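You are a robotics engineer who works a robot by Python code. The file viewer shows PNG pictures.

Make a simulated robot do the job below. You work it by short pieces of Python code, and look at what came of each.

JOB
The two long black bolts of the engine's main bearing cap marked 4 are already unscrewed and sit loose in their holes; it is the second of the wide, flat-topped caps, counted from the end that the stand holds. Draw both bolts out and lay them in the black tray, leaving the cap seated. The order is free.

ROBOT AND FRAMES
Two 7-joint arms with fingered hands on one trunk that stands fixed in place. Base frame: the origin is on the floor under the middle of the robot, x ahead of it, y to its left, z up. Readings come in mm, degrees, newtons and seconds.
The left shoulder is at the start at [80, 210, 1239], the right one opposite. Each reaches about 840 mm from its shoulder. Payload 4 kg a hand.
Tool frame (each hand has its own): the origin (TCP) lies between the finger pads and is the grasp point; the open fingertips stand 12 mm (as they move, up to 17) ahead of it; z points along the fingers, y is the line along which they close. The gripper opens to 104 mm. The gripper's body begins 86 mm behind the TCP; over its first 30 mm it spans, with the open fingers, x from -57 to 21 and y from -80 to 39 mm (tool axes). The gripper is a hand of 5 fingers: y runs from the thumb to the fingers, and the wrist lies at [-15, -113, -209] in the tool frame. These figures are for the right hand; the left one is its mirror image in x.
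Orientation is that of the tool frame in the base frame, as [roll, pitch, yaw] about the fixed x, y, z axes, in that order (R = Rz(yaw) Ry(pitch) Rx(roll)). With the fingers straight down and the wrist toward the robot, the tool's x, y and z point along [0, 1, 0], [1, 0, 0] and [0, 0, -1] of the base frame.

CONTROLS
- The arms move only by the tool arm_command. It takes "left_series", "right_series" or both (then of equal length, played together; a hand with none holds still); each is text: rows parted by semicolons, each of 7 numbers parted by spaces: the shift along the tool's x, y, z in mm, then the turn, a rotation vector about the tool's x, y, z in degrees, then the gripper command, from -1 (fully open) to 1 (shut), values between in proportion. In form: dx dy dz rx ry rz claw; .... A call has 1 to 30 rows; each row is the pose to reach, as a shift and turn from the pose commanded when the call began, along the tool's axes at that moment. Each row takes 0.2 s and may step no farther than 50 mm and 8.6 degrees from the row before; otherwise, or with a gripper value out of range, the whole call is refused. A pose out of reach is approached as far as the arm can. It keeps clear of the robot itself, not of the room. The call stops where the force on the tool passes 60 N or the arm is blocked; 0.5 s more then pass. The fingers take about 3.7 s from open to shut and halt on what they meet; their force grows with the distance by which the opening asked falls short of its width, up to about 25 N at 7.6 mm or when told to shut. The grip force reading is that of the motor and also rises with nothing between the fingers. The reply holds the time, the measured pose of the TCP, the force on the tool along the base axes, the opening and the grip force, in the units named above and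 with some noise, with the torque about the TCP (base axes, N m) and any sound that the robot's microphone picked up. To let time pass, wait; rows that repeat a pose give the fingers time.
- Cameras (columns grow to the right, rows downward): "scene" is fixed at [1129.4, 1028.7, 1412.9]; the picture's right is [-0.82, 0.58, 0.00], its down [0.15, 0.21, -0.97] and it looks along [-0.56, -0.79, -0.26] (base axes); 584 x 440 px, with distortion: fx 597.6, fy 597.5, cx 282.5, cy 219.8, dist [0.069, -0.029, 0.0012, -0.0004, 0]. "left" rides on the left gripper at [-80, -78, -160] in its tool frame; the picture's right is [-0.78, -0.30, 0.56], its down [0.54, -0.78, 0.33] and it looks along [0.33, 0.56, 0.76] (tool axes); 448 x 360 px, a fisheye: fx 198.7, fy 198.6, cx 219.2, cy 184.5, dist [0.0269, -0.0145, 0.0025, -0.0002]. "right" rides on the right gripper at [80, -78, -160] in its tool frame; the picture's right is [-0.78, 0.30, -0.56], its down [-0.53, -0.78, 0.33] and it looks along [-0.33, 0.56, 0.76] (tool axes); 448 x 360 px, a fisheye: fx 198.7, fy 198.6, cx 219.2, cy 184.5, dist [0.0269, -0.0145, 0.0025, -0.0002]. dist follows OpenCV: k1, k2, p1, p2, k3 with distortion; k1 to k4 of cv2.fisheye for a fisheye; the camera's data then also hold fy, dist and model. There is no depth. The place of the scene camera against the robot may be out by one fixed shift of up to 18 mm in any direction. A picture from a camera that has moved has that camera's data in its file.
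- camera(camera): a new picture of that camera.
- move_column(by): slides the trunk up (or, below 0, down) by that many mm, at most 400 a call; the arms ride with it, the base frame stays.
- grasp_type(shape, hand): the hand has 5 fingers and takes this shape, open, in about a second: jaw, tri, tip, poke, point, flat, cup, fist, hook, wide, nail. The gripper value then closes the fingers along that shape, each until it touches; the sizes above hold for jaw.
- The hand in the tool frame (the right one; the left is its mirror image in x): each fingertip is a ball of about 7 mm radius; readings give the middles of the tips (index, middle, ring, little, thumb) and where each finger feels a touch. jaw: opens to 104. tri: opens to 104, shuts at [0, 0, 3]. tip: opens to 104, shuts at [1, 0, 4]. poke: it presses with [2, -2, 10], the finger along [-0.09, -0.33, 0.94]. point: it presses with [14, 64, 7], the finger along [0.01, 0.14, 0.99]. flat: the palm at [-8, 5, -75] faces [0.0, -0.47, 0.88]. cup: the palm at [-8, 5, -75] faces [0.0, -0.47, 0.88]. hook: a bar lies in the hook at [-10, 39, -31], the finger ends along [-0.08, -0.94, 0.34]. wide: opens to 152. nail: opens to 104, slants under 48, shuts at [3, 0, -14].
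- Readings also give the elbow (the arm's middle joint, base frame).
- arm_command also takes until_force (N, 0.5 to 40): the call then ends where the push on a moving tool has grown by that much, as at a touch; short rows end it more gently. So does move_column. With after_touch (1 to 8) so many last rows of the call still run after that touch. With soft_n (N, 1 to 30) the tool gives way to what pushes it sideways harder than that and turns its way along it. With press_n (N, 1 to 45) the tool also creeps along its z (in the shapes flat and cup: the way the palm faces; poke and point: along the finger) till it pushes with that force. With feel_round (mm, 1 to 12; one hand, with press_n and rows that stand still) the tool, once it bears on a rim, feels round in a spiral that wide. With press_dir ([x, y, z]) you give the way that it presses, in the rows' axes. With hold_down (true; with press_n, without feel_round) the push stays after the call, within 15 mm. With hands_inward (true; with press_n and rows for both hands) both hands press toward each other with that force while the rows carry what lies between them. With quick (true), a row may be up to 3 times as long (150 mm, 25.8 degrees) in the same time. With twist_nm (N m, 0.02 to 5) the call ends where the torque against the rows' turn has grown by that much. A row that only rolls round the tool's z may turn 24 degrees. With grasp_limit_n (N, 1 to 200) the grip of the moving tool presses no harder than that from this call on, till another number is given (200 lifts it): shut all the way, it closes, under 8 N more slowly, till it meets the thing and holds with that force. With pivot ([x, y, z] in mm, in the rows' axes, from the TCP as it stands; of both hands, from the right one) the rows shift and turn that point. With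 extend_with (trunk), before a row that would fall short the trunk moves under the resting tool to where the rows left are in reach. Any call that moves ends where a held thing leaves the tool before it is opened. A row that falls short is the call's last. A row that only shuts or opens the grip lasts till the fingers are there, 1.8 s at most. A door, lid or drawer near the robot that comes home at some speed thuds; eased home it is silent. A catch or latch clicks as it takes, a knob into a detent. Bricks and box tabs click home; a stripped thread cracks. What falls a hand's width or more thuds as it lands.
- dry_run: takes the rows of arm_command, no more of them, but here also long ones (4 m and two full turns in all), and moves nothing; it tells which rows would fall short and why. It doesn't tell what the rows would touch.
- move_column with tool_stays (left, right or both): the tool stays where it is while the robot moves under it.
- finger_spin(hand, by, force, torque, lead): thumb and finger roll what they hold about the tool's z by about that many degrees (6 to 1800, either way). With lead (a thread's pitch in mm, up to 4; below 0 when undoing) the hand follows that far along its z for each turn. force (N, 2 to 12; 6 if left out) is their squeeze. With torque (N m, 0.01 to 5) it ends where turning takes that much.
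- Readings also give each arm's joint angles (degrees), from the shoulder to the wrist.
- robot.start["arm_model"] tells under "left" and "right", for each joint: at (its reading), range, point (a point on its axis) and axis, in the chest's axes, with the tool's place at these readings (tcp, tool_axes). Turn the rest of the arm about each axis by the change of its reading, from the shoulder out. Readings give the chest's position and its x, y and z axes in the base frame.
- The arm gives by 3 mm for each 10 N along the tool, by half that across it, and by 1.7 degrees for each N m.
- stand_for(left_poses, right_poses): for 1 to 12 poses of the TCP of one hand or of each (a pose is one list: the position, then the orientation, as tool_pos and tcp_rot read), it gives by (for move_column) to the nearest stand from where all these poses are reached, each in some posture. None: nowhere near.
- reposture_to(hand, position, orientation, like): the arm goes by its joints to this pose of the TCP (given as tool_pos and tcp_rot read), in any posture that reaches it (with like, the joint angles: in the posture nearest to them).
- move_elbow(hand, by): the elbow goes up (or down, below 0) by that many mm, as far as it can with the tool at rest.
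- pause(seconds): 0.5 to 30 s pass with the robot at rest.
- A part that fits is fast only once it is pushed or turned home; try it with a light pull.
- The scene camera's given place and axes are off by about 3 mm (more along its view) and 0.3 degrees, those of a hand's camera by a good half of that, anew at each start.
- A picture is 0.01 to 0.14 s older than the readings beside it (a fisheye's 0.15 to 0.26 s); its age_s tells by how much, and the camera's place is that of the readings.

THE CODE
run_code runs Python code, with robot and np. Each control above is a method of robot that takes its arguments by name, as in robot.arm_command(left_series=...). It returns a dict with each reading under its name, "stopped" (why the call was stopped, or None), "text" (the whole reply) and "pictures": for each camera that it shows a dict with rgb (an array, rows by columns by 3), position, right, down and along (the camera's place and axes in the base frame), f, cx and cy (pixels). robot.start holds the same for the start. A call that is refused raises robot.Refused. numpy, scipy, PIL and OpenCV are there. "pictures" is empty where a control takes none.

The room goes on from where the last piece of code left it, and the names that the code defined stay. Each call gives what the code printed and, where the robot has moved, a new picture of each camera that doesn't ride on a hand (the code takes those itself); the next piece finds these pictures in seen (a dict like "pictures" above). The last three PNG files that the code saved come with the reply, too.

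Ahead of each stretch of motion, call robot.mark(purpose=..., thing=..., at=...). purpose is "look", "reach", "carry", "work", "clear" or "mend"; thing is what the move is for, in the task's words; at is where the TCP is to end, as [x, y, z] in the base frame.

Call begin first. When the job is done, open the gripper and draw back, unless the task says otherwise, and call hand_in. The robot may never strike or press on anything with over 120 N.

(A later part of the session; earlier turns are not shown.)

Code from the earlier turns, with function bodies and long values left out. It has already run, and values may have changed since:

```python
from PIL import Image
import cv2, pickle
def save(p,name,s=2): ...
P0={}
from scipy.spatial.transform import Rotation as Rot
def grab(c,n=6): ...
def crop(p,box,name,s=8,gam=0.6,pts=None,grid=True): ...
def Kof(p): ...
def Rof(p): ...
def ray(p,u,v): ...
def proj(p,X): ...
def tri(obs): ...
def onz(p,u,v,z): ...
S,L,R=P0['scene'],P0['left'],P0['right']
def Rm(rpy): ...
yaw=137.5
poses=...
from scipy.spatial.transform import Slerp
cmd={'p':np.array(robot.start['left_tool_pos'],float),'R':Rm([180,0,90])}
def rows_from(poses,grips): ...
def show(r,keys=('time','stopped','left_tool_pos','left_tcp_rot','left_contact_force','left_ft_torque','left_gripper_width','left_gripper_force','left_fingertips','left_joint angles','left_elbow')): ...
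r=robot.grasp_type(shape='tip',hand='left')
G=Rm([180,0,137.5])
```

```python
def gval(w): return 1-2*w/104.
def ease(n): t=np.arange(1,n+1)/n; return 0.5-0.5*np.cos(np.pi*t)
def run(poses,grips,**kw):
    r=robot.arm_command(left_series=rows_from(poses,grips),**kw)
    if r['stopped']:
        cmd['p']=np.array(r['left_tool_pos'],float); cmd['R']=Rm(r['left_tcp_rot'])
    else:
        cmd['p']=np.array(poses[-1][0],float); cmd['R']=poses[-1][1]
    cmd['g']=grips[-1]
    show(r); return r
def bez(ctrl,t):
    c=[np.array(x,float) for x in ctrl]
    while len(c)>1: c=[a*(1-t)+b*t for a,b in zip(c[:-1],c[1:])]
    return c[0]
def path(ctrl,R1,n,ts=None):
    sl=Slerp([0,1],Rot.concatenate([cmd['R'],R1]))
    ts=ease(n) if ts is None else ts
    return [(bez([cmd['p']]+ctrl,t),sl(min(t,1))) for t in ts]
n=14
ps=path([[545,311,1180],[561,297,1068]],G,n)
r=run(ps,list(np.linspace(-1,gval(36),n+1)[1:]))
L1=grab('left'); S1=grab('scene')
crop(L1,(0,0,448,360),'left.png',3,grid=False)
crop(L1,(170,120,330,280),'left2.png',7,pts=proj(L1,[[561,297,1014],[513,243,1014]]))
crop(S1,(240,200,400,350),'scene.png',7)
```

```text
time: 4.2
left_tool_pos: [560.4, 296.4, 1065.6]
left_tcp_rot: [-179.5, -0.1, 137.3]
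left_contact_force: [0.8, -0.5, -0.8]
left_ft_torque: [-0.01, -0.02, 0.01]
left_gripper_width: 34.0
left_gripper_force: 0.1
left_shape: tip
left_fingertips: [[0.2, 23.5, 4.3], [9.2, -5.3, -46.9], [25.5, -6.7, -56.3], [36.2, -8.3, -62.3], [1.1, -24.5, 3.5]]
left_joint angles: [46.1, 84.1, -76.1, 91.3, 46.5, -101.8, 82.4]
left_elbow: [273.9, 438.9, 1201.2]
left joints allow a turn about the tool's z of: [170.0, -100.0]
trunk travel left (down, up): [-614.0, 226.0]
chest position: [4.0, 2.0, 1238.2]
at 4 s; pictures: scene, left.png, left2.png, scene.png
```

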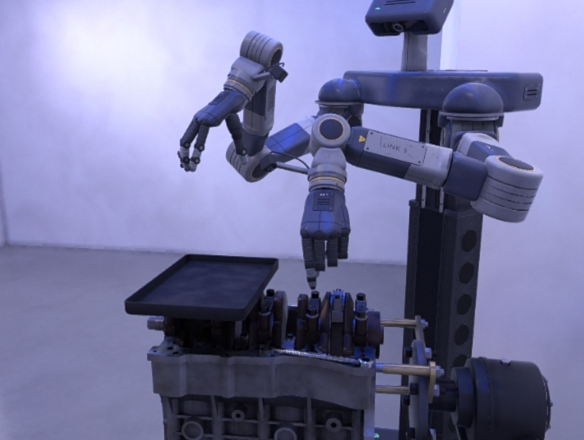

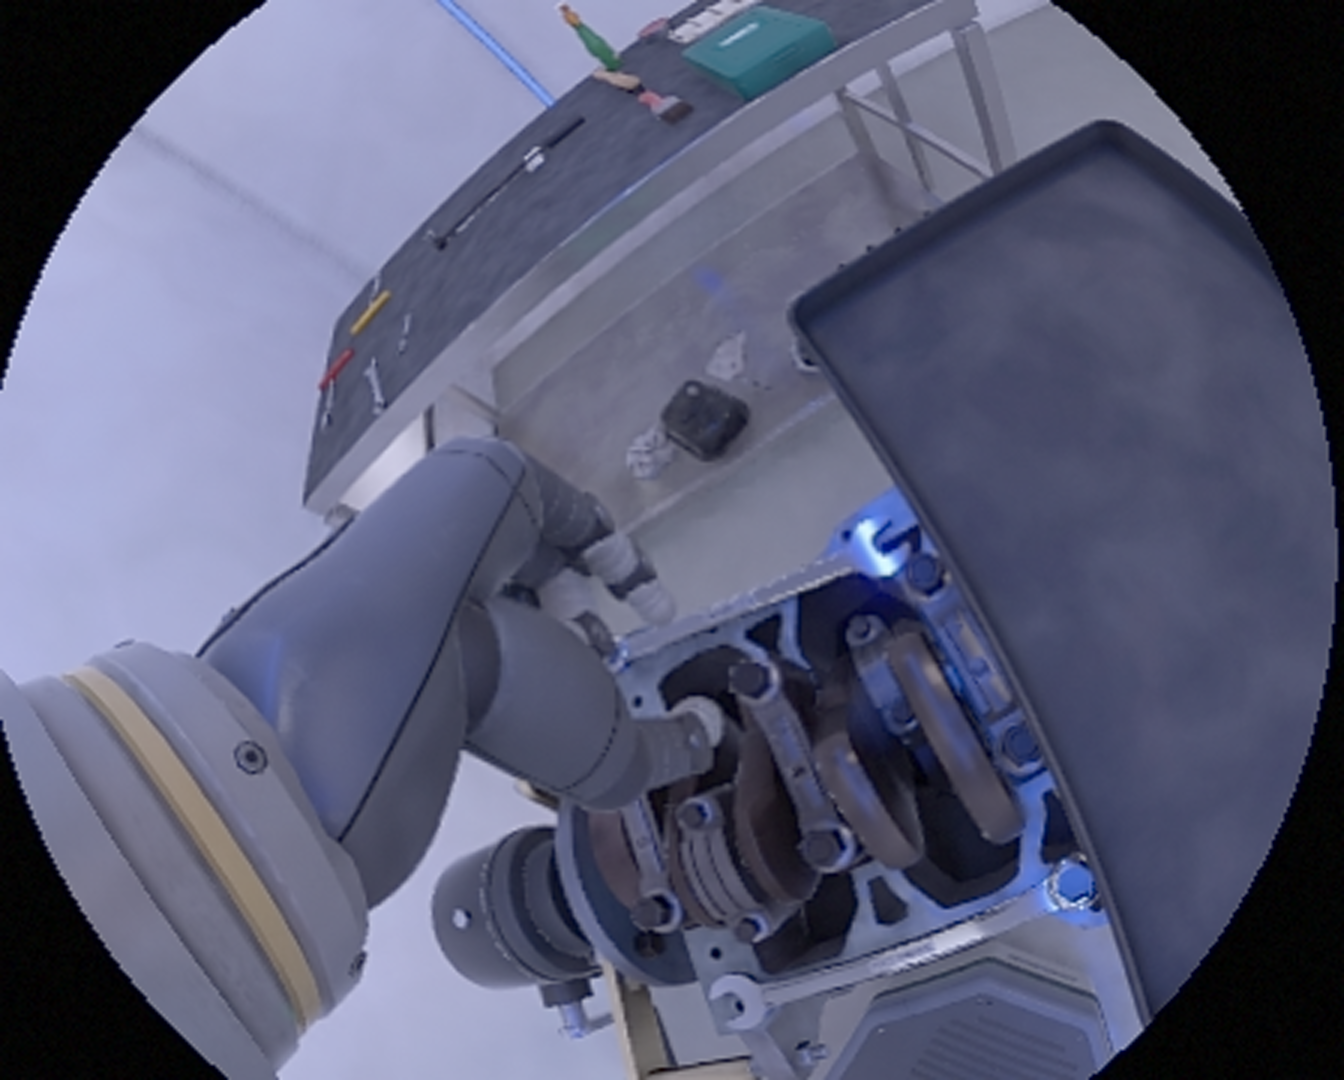

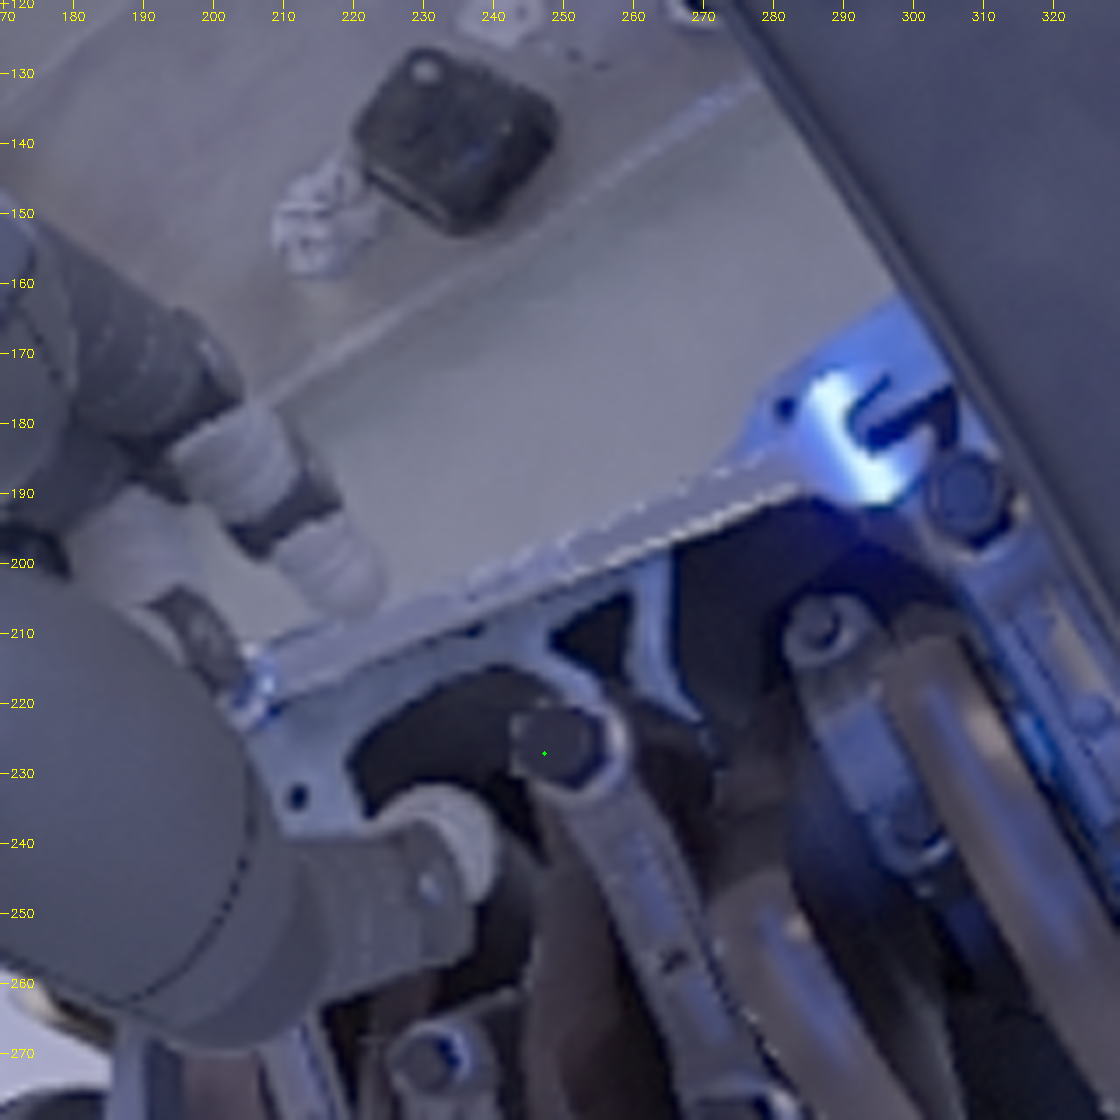

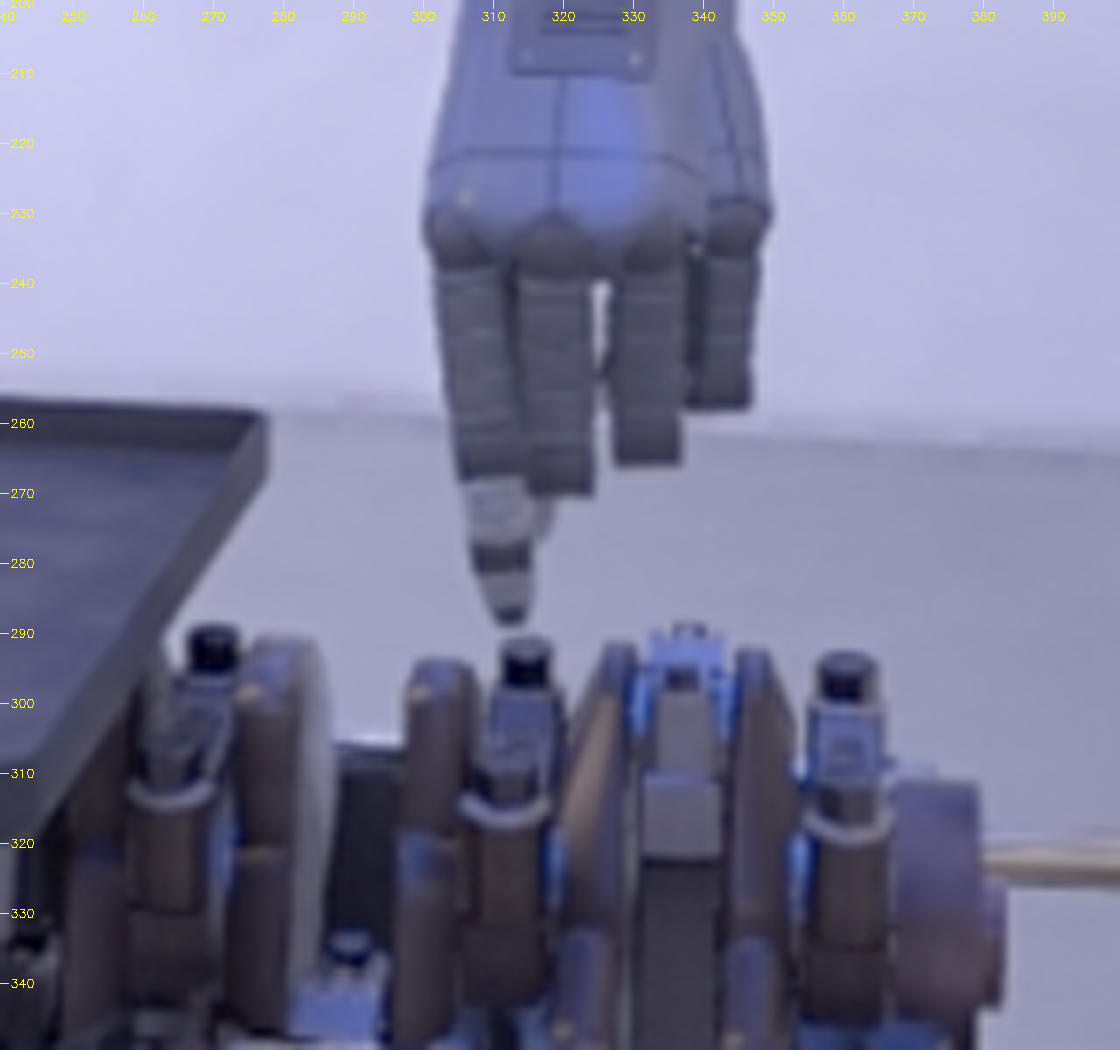

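```python
L1=grab('left',12)
crop(L1,(230,210,310,300),'left2.png',12,gam=0.55)
# rectified top views
def rect(p,c,z,half=(55,35),s=10,yaw=47.5):
    u=np.array([np.cos(np.radians(yaw)),np.sin(np.radians(yaw)),0]); v=np.array([u[1],-u[0],0])
    a,b=np.meshgrid(np.arange(-half[0],half[0],1/s),np.arange(-half[1],half[1],1/s))
    X=np.array([c[0],c[1],z])+a.reshape(-1,1)*u+b.reshape(-1,1)*v
    uv=proj(p,X).astype(np.float32).reshape(*a.shape,2)
    im=cv2.remap(p['rgb'].astype(np.float32),uv[...,0],uv[...,1],cv2.INTER_CUBIC)
    im=(np.clip(im/255,0,1)**0.55*255).astype(np.uint8).copy()
    for i in range(-half[0]//10*10,half[0],10):
        for j in range(-half[1]//10*10,half[1],10):
            cv2.circle(im,(int((i+half[0])*s),int((j+half[1])*s)),2 if (i or j) else 4,(255,255,0),-1)
    return im
Image.fromarray(np.vstack([rect(p,[538,270],1014,half=(55,20)) for p in (L1,L,R)])).save('rect.png')
r0=robot.camera(camera='left')
tp=np.array(r0['left_tool_pos']);Rr=Rm(r0['left_tcp_rot'])
tips=tp+Rr.apply(np.array(r0['left_fingertips']));print(tp,tips,proj(L1,tips),proj(S1,tips))
crop(L1,(195,180,265,265),'left.png',12,pts=proj(L1,tips))
```

```text
Traceback (most recent call last):
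  File "code7", line 18, in <module>
    tp=np.array(r0['left_tool_pos']);Rr=Rm(r0['left_tcp_rot'])
                ~~^^^^^^^^^^^^^^^^^
KeyError: 'left_tool_pos'
at 4 s; pictures: left2.png, rect.png
```

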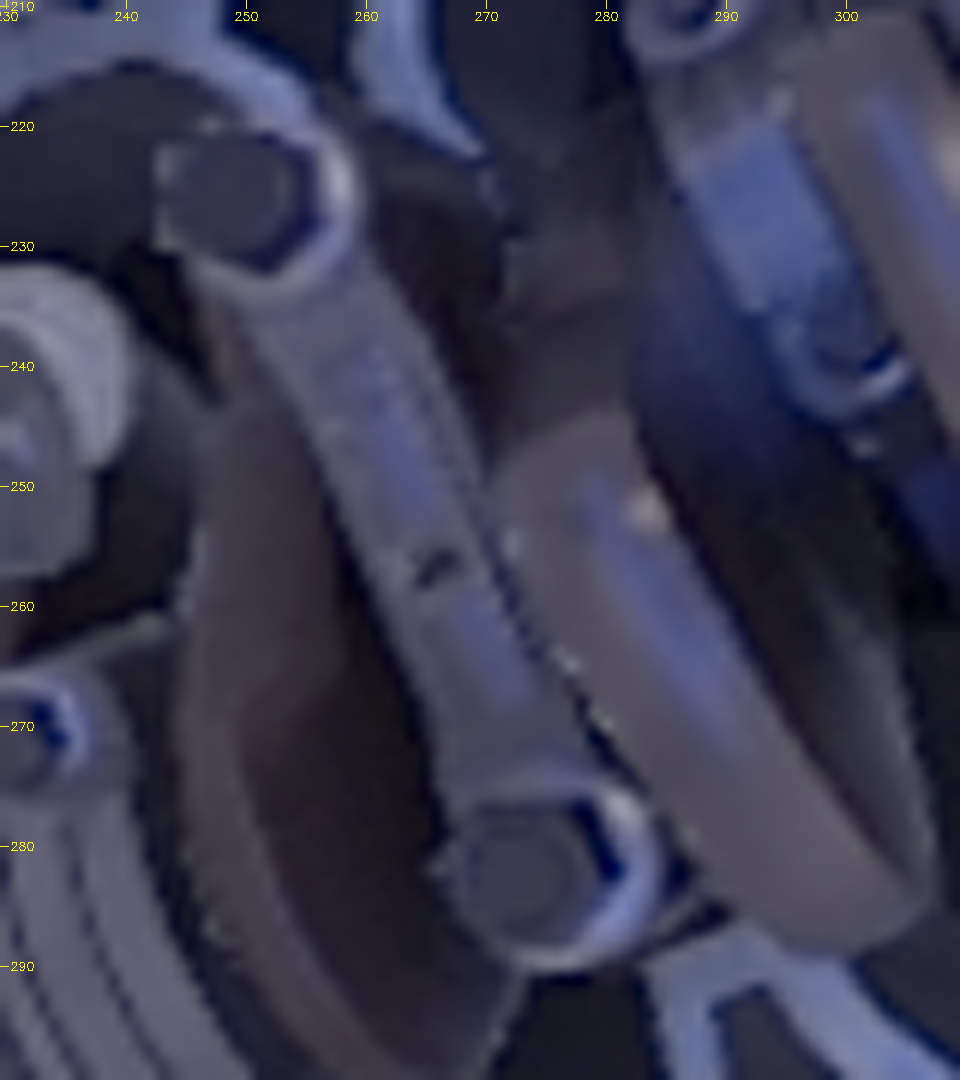

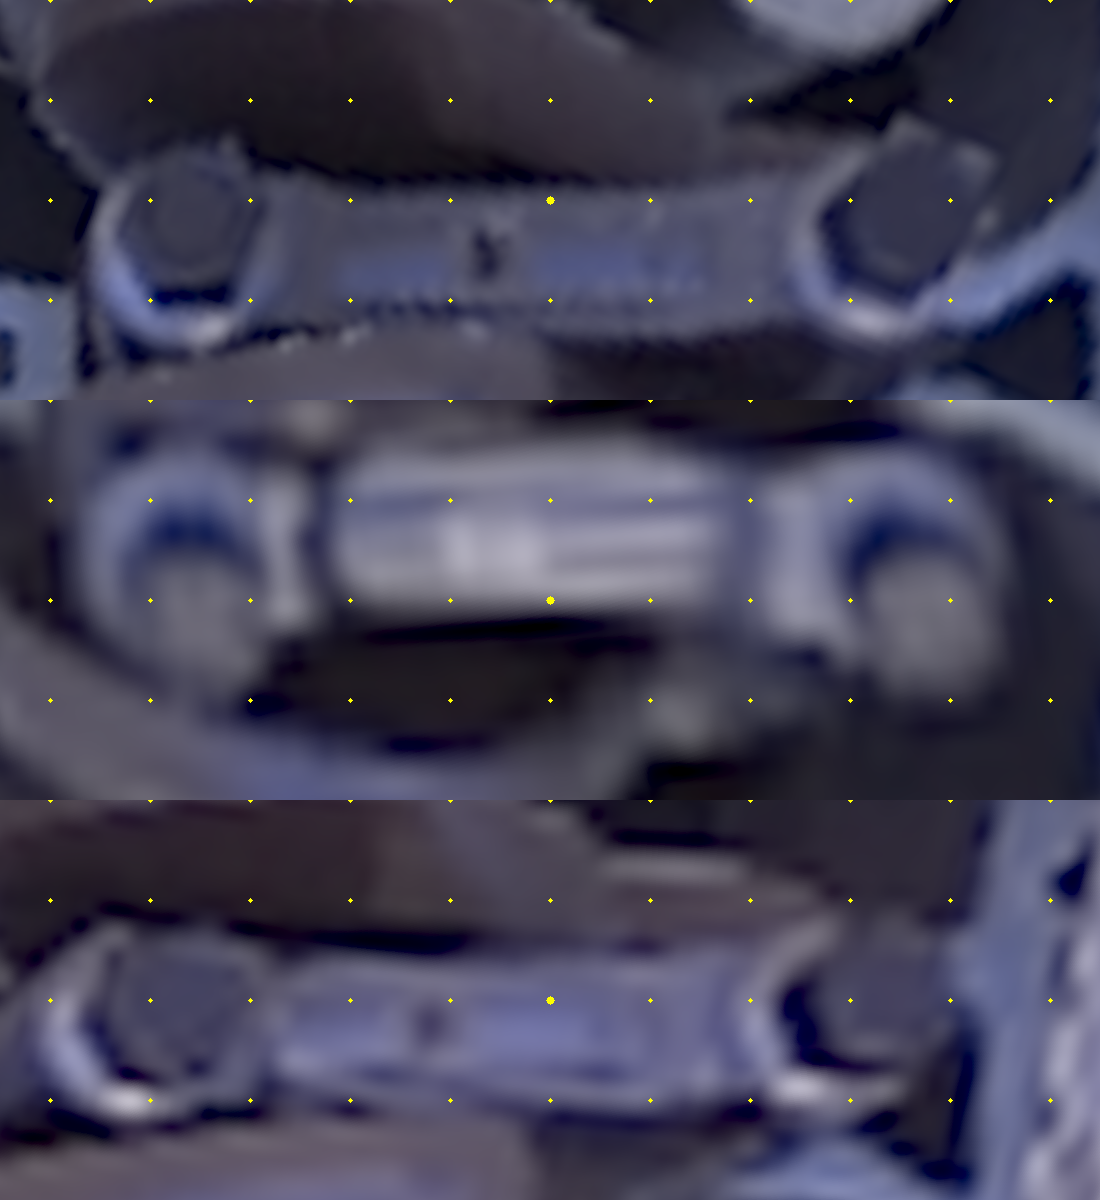

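```python
print('far',tri([(L1,248.2,225.5),(L,306.2,143)]),tri([(L1,248.2,225.5),(L,306.2,143),(R,27.7,155)]))
print('near',tri([(L1,272.9,282.7),(L,338.2,145.3)]),tri([(L1,272.9,282.7),(L,338.2,145.3),(R,31.3,191.3)]))
print('flange near',tri([(L1,275.8,282),(L,337.9,148.2)]),'far',tri([(L1,251.7,226.6),(L,307.3,145.4)]))
print('mark',tri([(L1,265.8,256.7),(L,324.6,147),(R,30.4,177.8)]))
tp=np.array(r['left_tool_pos']);Rr=Rm(r['left_tcp_rot'])
tips=tp+Rr.apply(np.array(r['left_fingertips']));print(tp,tips,proj(L1,tips),proj(S1,tips))
print(L1['position'], tp+Rr.apply([-80,-78,-160]))
crop(L1,(195,180,265,265),'left.png',12,pts=proj(L1,tips))
S1=grab('scene',12)
crop(S1,(290,265,340,335),'scene.png',14,pts=proj(S1,np.vstack([tips,[[563.4,296.2,1015],[514.2,243.3,1015]]])))
```

```text
far (array([ 563.6,  296.6, 1014.9]), [0.5, 0.5]) (array([ 562.7,  296.3, 1014. ]), [0.6, 1.7, 2.3])
near (array([ 514.8,  242.6, 1013.6]), [0.2, 0.2]) (array([ 514.6,  242.5, 1013.4]), [0.1, 0.4, 0.3])
flange near (array([ 514.6,  243.5, 1002. ]), [1.0, 1.0]) far (array([ 563.4,  296.6, 1004.4]), [0.1, 0.1])
mark (array([ 535.3,  266.3, 1001.3]), [0.8, 1.2, 1.9])
[ 560.4  296.4 1065.6] [[ 576.15793709  313.78322216 1061.09544607]
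 [ 550.38245423  298.98937823 1112.56045035]
 [ 537.52167852  309.0636674  1122.00074409]
 [ 528.6163117   315.17550787 1128.03314394]
 [ 542.95238803  279.12269553 1062.31585826]] [[219.32907507 201.55508682]
 [185.47992796 219.67202225]
 [163.82417514 227.8474035 ]
 [150.31060393 233.74348096]
 [233.31425223 243.69028524]] [[307.56032535 285.57890384]
 [314.90347654 249.95331247]
 [325.04106513 244.58450579]
 [331.75439275 241.01604969]
 [310.67717851 274.6069985 ]]
[ 566.6  186.7 1225.6] [ 567.45160748  185.6620984  1226.13470647]
at 4 s; pictures: left.png, scene.png
```

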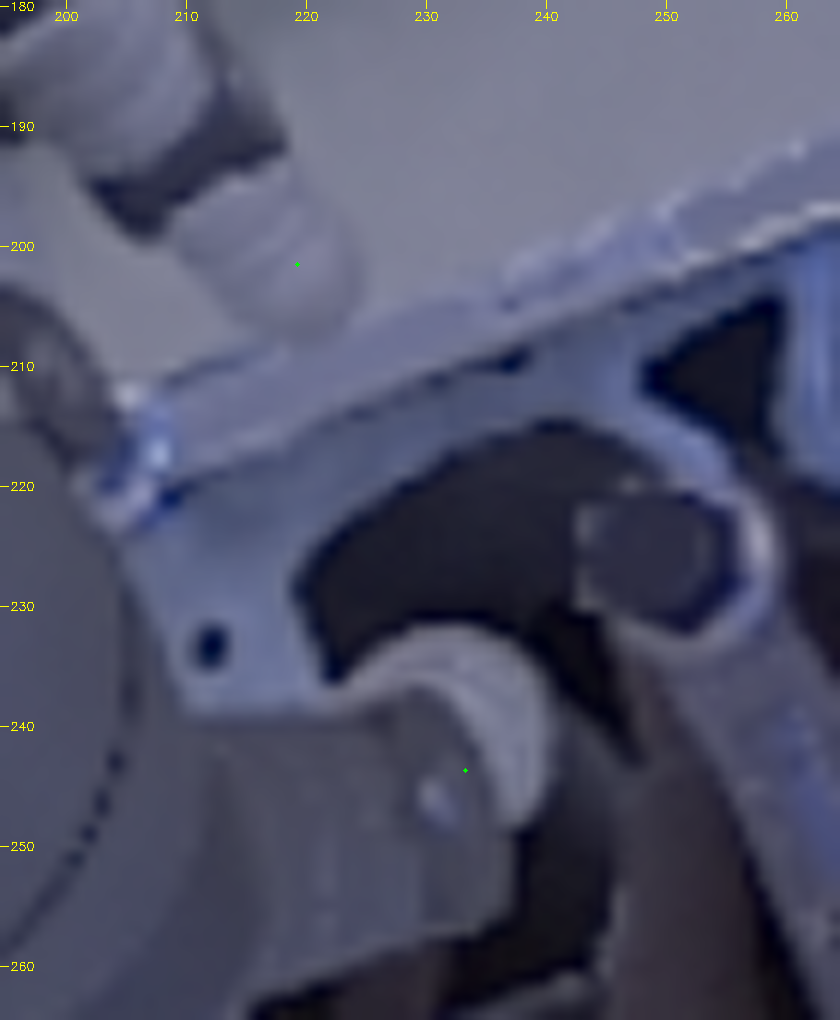

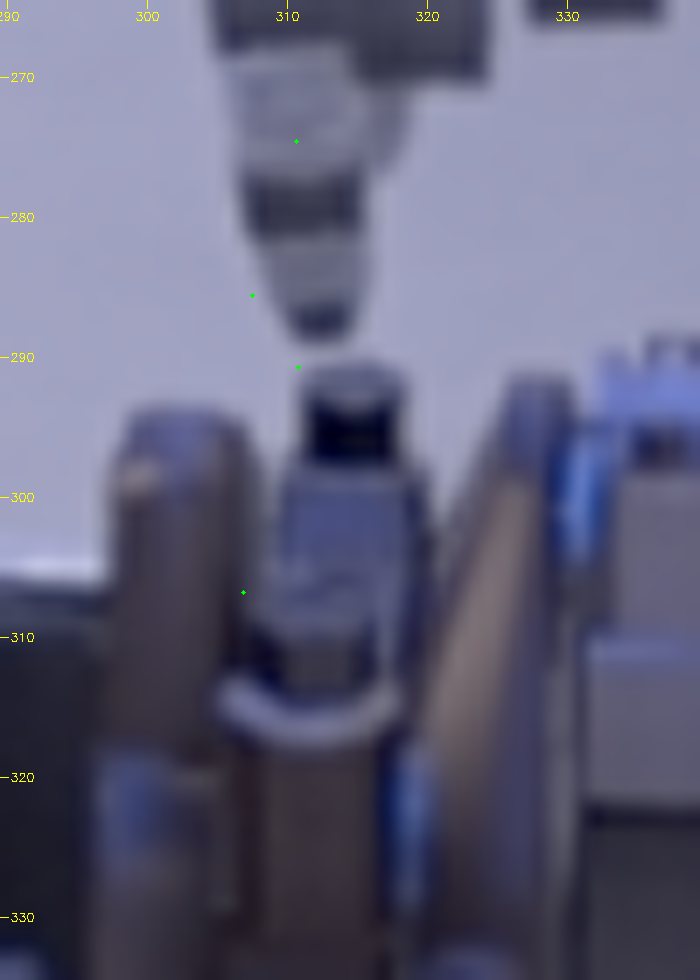

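```python
FAR=np.array([563.0,296.8,1014.]); NEAR=np.array([514.6,242.9,1014.])
off=np.array([0.6,0.5,2.2])
robot.mark(purpose='reach',thing='far bolt of main bearing cap 4',at=[563,297,1013.5])
tgt=FAR+off+[0,0,-0.5]
n=10
ps=path([tgt+[0,0,25],tgt],G,n,ts=np.arange(1,n+1)/n)
r=run(ps,[gval(30)]*n,until_force=4)
L2=grab('left'); S2=grab('scene')
crop(L2,(190,175,280,275),'left.png',10,pts=proj(L2,[FAR,r['left_tool_pos']]))
crop(S2,(285,265,345,335),'scene.png',12)
```

```text
time: 7.4
left_tool_pos: [560.2, 296.3, 1016.0]
left_tcp_rot: [-179.5, 0.0, 137.3]
left_contact_force: [-0.2, -0.3, 0.2]
left_ft_torque: [0.01, -0.01, 0.02]
left_gripper_width: 29.2
left_gripper_force: 0.0
left_shape: tip
left_fingertips: [[0.4, 21.8, 3.8], [9.2, -5.3, -46.9], [26.0, -7.2, -54.6], [35.9, -8.0, -61.9], [-0.2, -21.8, 3.7]]
left_joint angles: [46.9, 78.9, -81.3, 91.3, 41.8, -97.0, 84.7]
left_elbow: [267.0, 438.9, 1177.7]
left joints allow a turn about the tool's z of: [170.0, -110.0]
trunk travel left (down, up): [-614.0, 226.0]
chest position: [3.9, 2.0, 1237.7]
at 7 s; pictures: scene, left.png, scene.png
```

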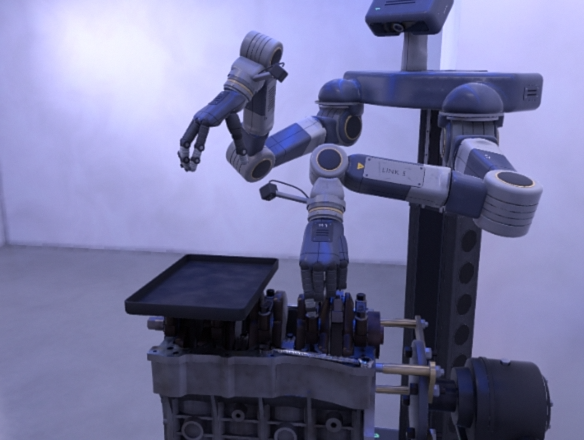

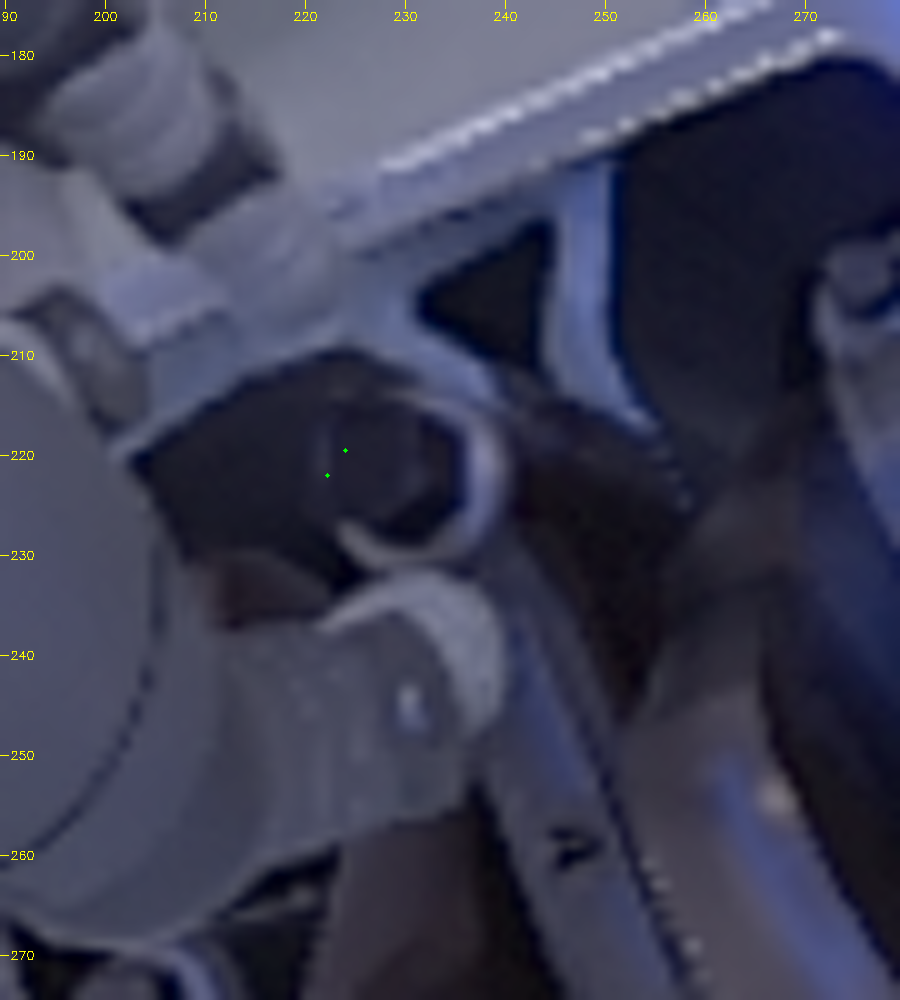

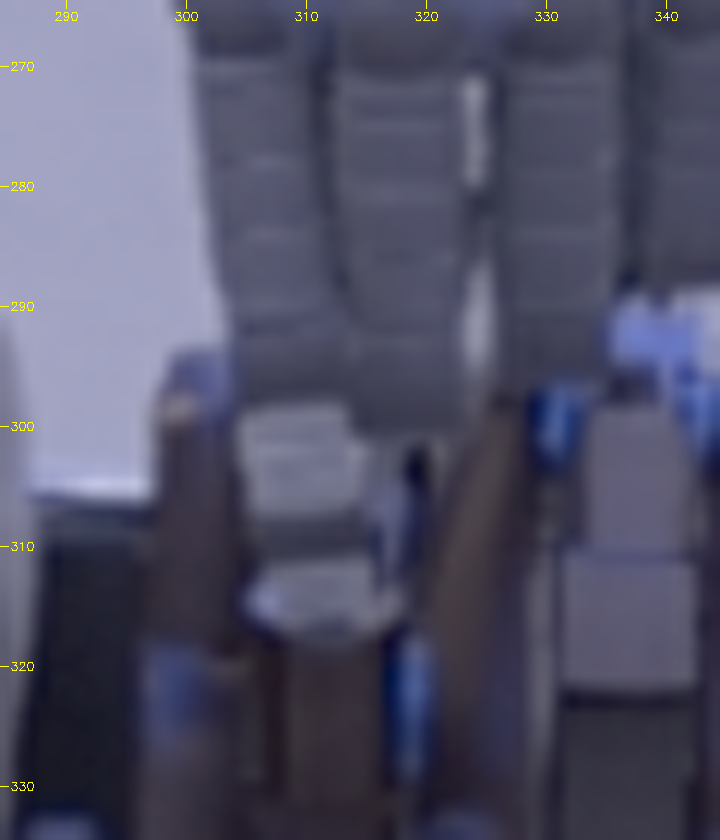

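```python
L2=grab('left',16)
print(L2['position'],L2['position']-G.apply([-80,-78,-160]))
print(tri([(L2,226.3,219.8),(L,306.2,143)]),tri([(L2,226.3,219.8),(L1,248.2,225.5),(L,306.2,143)]),onz(L2,226.3,219.8,1014))
def rect2(p,c,z,half=25,s=14,gain=1.5):
    im=rect(p,c,z,half=(half,half),s=s).astype(float); return np.clip((im-30)*gain,0,255).astype(np.uint8)
Image.fromarray(np.vstack([np.hstack([rect2(p,FAR,z,20,12) for p in (L2,L1,L)]) for z in (1014,1003.5)])).save('rect.png')
```

```text
[ 568.5  186.  1175.1] [ 562.21384925  297.55484888 1015.1       ]
(array([ 564.4,  296. , 1012.7]), [1.1, 1.1]) (array([ 563.8,  296.2, 1013.5]), [1.3, 0.9, 1.1]) [ 563.7  294.2 1014. ]
at 7 s; pictures: rect.png
```

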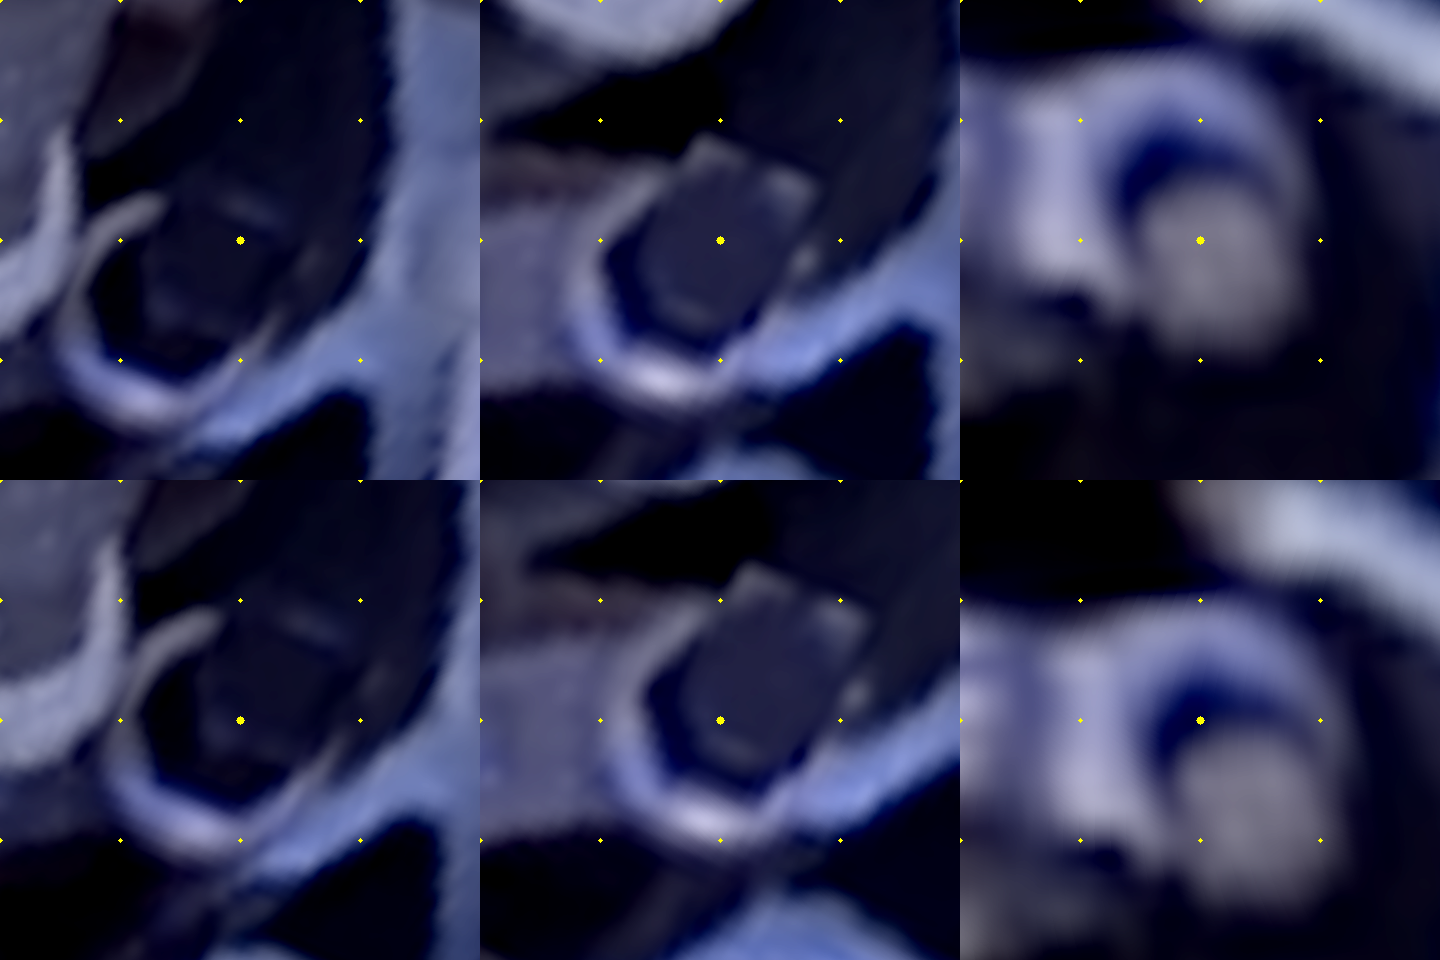

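```python
U=np.array([np.cos(np.radians(47.5)),np.sin(np.radians(47.5)),0]); V=np.array([U[1],-U[0],0]); Z=np.array([0,0,1.])
FAR=np.array([563.3,295.5,1013.])
robot.mark(purpose='reach',thing='far bolt of main bearing cap 4',at=[563.3,295.5,1013])
tgt=cmd['p']+2.8*V+1.5*U-3*Z
r=run(path([tgt],G,3),[gval(30),gval(26),gval(24)],until_force=4)
e=np.array(r['left_tool_pos'])-FAR; print('err',e@U,e@V,e[2])
if abs(e@V)<1.3 and abs(e@U)<2 and abs(e[2])<1.5 and not r['stopped']:
    r=run([(cmd['p'],G)],[1],grasp_limit_n=12)
L3=grab('left'); S3=grab('scene')
crop(L3,(190,175,280,275),'left.png',10,pts=proj(L3,[FAR,r['left_tool_pos']]))
crop(S3,(285,265,345,335),'scene.png',12)
```

```text
time: 8.5
left_tool_pos: [564.7, 296.1, 1013.6]
left_tcp_rot: [-179.5, -0.1, 137.3]
left_contact_force: [0.2, 0.4, -0.3]
left_ft_torque: [-0.02, 0.02, 0.03]
left_gripper_width: 22.8
left_gripper_force: 0.0
left_shape: tip
left_fingertips: [[-1.1, 18.9, 3.6], [9.2, -5.3, -46.9], [25.4, -6.0, -55.0], [36.9, -8.5, -62.0], [0.1, -18.1, 2.9]]
left_joint angles: [46.4, 78.7, -81.4, 90.4, 41.6, -96.6, 84.6]
left_elbow: [264.4, 433.7, 1178.2]
left joints allow a turn about the tool's z of: [170.0, -100.0]
trunk travel left (down, up): [-614.0, 226.0]
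chest position: [3.9, 1.9, 1237.7]
err 1.388192692748077 0.6268341469648292 0.6000000000000227
time: 10.0
left_tool_pos: [564.7, 295.9, 1013.5]
left_tcp_rot: [-179.5, -0.1, 137.3]
left_contact_force: [-0.9, -0.2, 0.7]
left_mean force: [-0.4, -0.48, -0.2]
left_ft_torque: [0.01, 0.02, 0.02]
left_gripper_width: 12.2
left_gripper_force: 7.8
left_shape: tip
left_fingertips: [[-1.3, 12.0, 4.2], [8.2, -2.5, -52.5], [25.3, -7.0, -60.2], [36.1, -7.0, -67.2], [0.3, -13.0, 3.2]]
left_touch: [[-1.0, 6.3, 2.4], -, -, -, [1.7, -7.2, 3.8]]
left_joint angles: [46.4, 78.7, -81.4, 90.4, 41.6, -96.6, 84.6]
left_elbow: [264.4, 433.7, 1178.2]
left joints allow a turn about the tool's z of: [170.0, -100.0]
trunk travel left (down, up): [-614.0, 226.0]
chest position: [3.8, 1.8, 1237.7]
at 10 s; pictures: scene, left.png, scene.png
```

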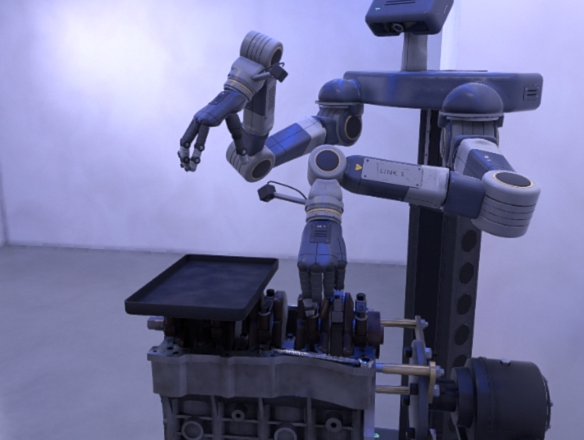

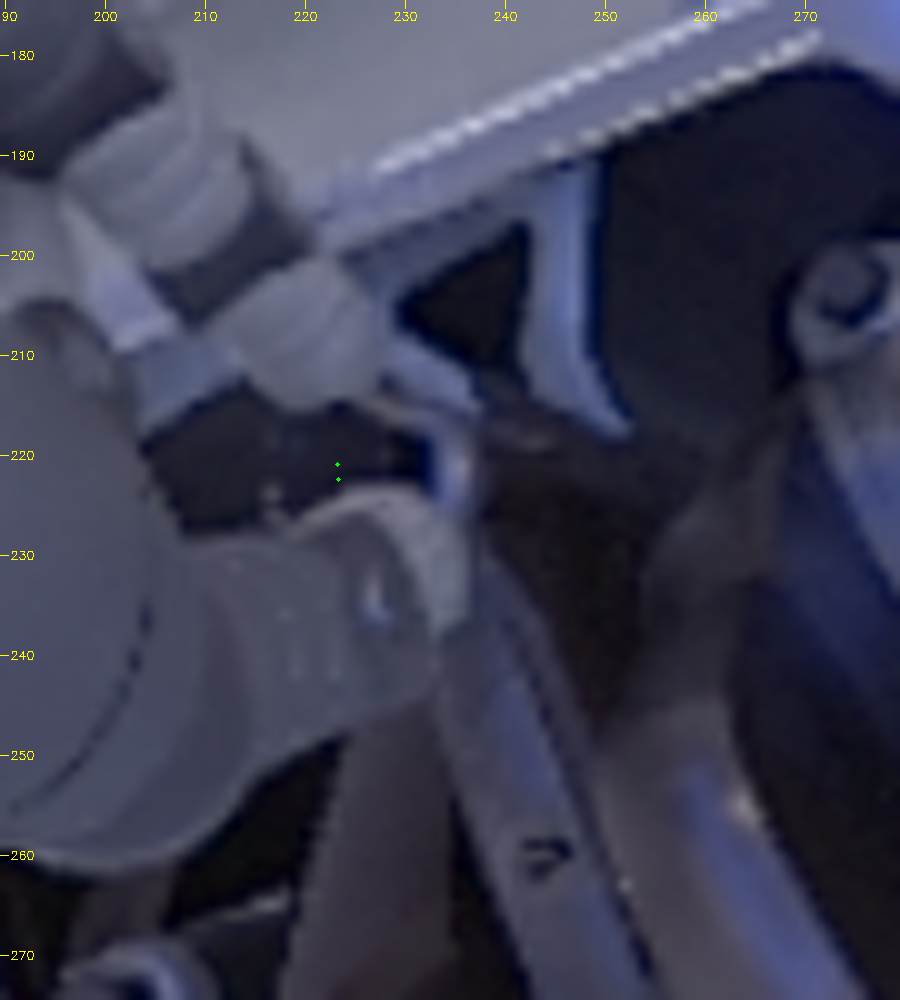

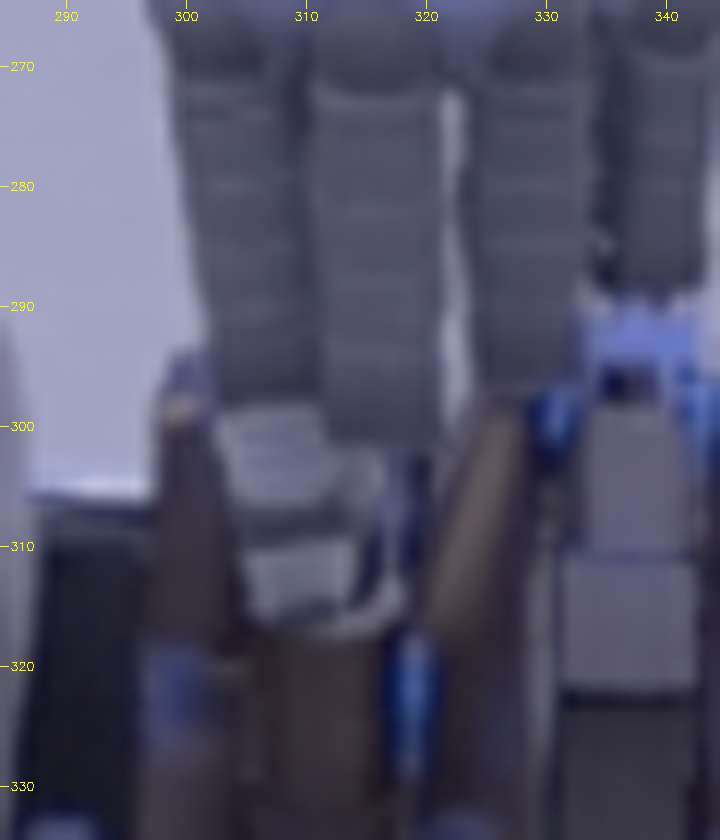

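```python
robot.mark(purpose='work',thing='far bolt of main bearing cap 4',at=[564,296,1128])
tgt=cmd['p']+115*Z+np.array([-1.5,-0.3,0])
n=23
r=run(path([tgt],G,n,ts=np.arange(1,n+1)/n),[1]*n,until_force=5)
L4=grab('left'); S4=grab('scene')
crop(L4,(190,175,310,295),'left.png',8)
crop(S4,(260,215,380,335),'scene.png',8)
```

```text
time: 11.6
left_tool_pos: [563.9, 295.5, 1030.4]
left_tcp_rot: [-179.5, -0.1, 137.3]
left_contact_force: [-2.1, 0.2, -0.8]
left_ft_torque: [0.04, 0.02, -0.02]
left_gripper_width: 12.0
left_gripper_force: 12.2
left_shape: tip
left_fingertips: [[-0.6, 10.6, 3.9], [8.2, -2.4, -58.7], [24.8, -4.0, -66.5], [36.7, -4.9, -70.8], [-2.1, -12.7, 3.3]]
left_touch: [[-1.1, 6.6, 2.7], -, -, -, [0.0, -6.9, 2.8]]
left_joint angles: [46.0, 80.1, -79.2, 90.8, 42.7, -98.8, 83.7]
left_elbow: [271.9, 436.2, 1184.7]
left joints allow a turn about the tool's z of: [170.0, -110.0]
trunk travel left (down, up): [-613.0, 227.0]
chest position: [3.9, 2.1, 1237.8]
stopped in row 6 (left hand): the force on the tool changed by as much as was asked; the commanded pose now lies on the row's line, as far along as the tool got
at 12 s; pictures: scene, left.png, scene.png
```

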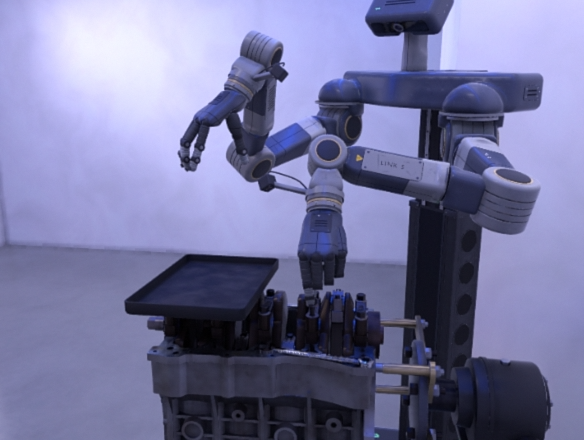

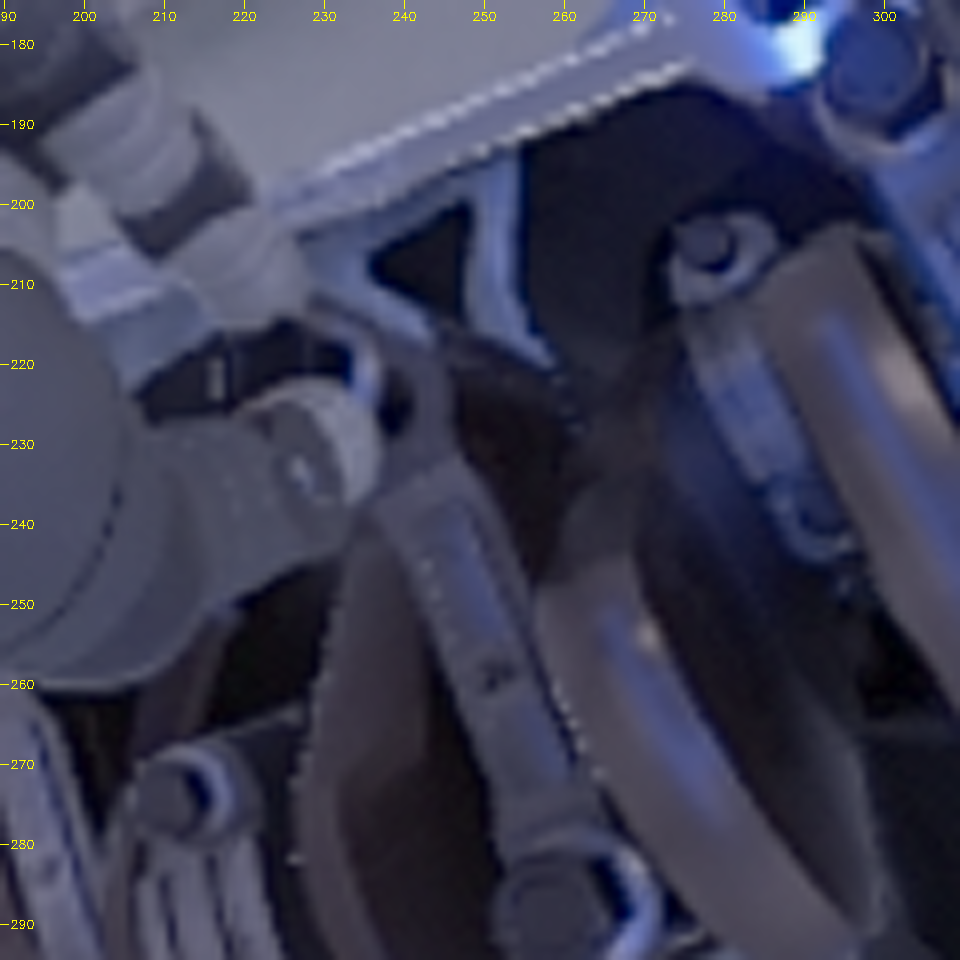

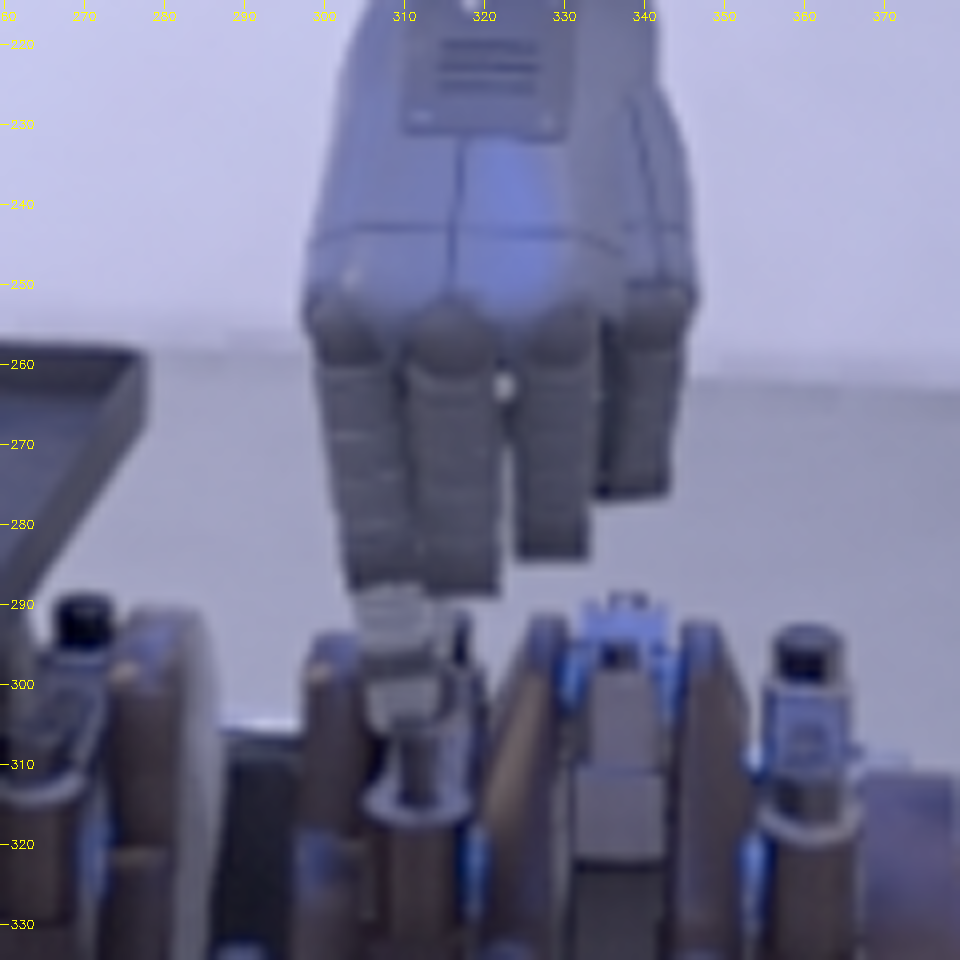

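```python
robot.mark(purpose='work',thing='far bolt of main bearing cap 4',at=[563,296,1128])
p0=cmd['p'].copy()
ps=[(p0+np.array([-1.1,0.3,0])*min(1,i/2)+Z*z,cmd['R']) for i,z in enumerate([1,4]+list(range(8,100,5)),1)]
r=run(ps,[1]*len(ps),until_force=6)
L4=grab('left'); S4=grab('scene')
crop(L4,(190,175,310,295),'left.png',8)
crop(S4,(260,215,380,355),'scene.png',8)
```

```text
time: 12.9
left_tool_pos: [564.9, 295.7, 1037.3]
left_tcp_rot: [179.9, 0.2, 137.4]
left_contact_force: [-0.5, 0.2, 8.7]
left_ft_torque: [0.01, -0.02, 0.03]
left_gripper_width: 9.9
left_gripper_force: 12.1
left_shape: tip
left_fingertips: [[-2.5, 6.0, 1.6], [8.2, -2.4, -58.7], [24.8, -4.0, -66.5], [36.7, -4.9, -70.8], [-0.5, -6.8, 1.0]]
left_touch: [[1.0, 4.6, 8.2], -, -, -, [1.3, -7.7, 8.8]]
left_joint angles: [46.0, 80.4, -78.4, 90.8, 42.6, -99.1, 83.3]
left_elbow: [269.9, 433.3, 1188.7]
left joints allow a turn about the tool's z of: [170.0, -100.0]
trunk travel left (down, up): [-613.0, 227.0]
chest position: [3.5, 1.3, 1239.0]
stopped in row 4 (left hand): the force on the tool changed by as much as was asked; the commanded pose now lies on the row's line, as far along as the tool got
at 13 s; pictures: scene, left.png, scene.png
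```

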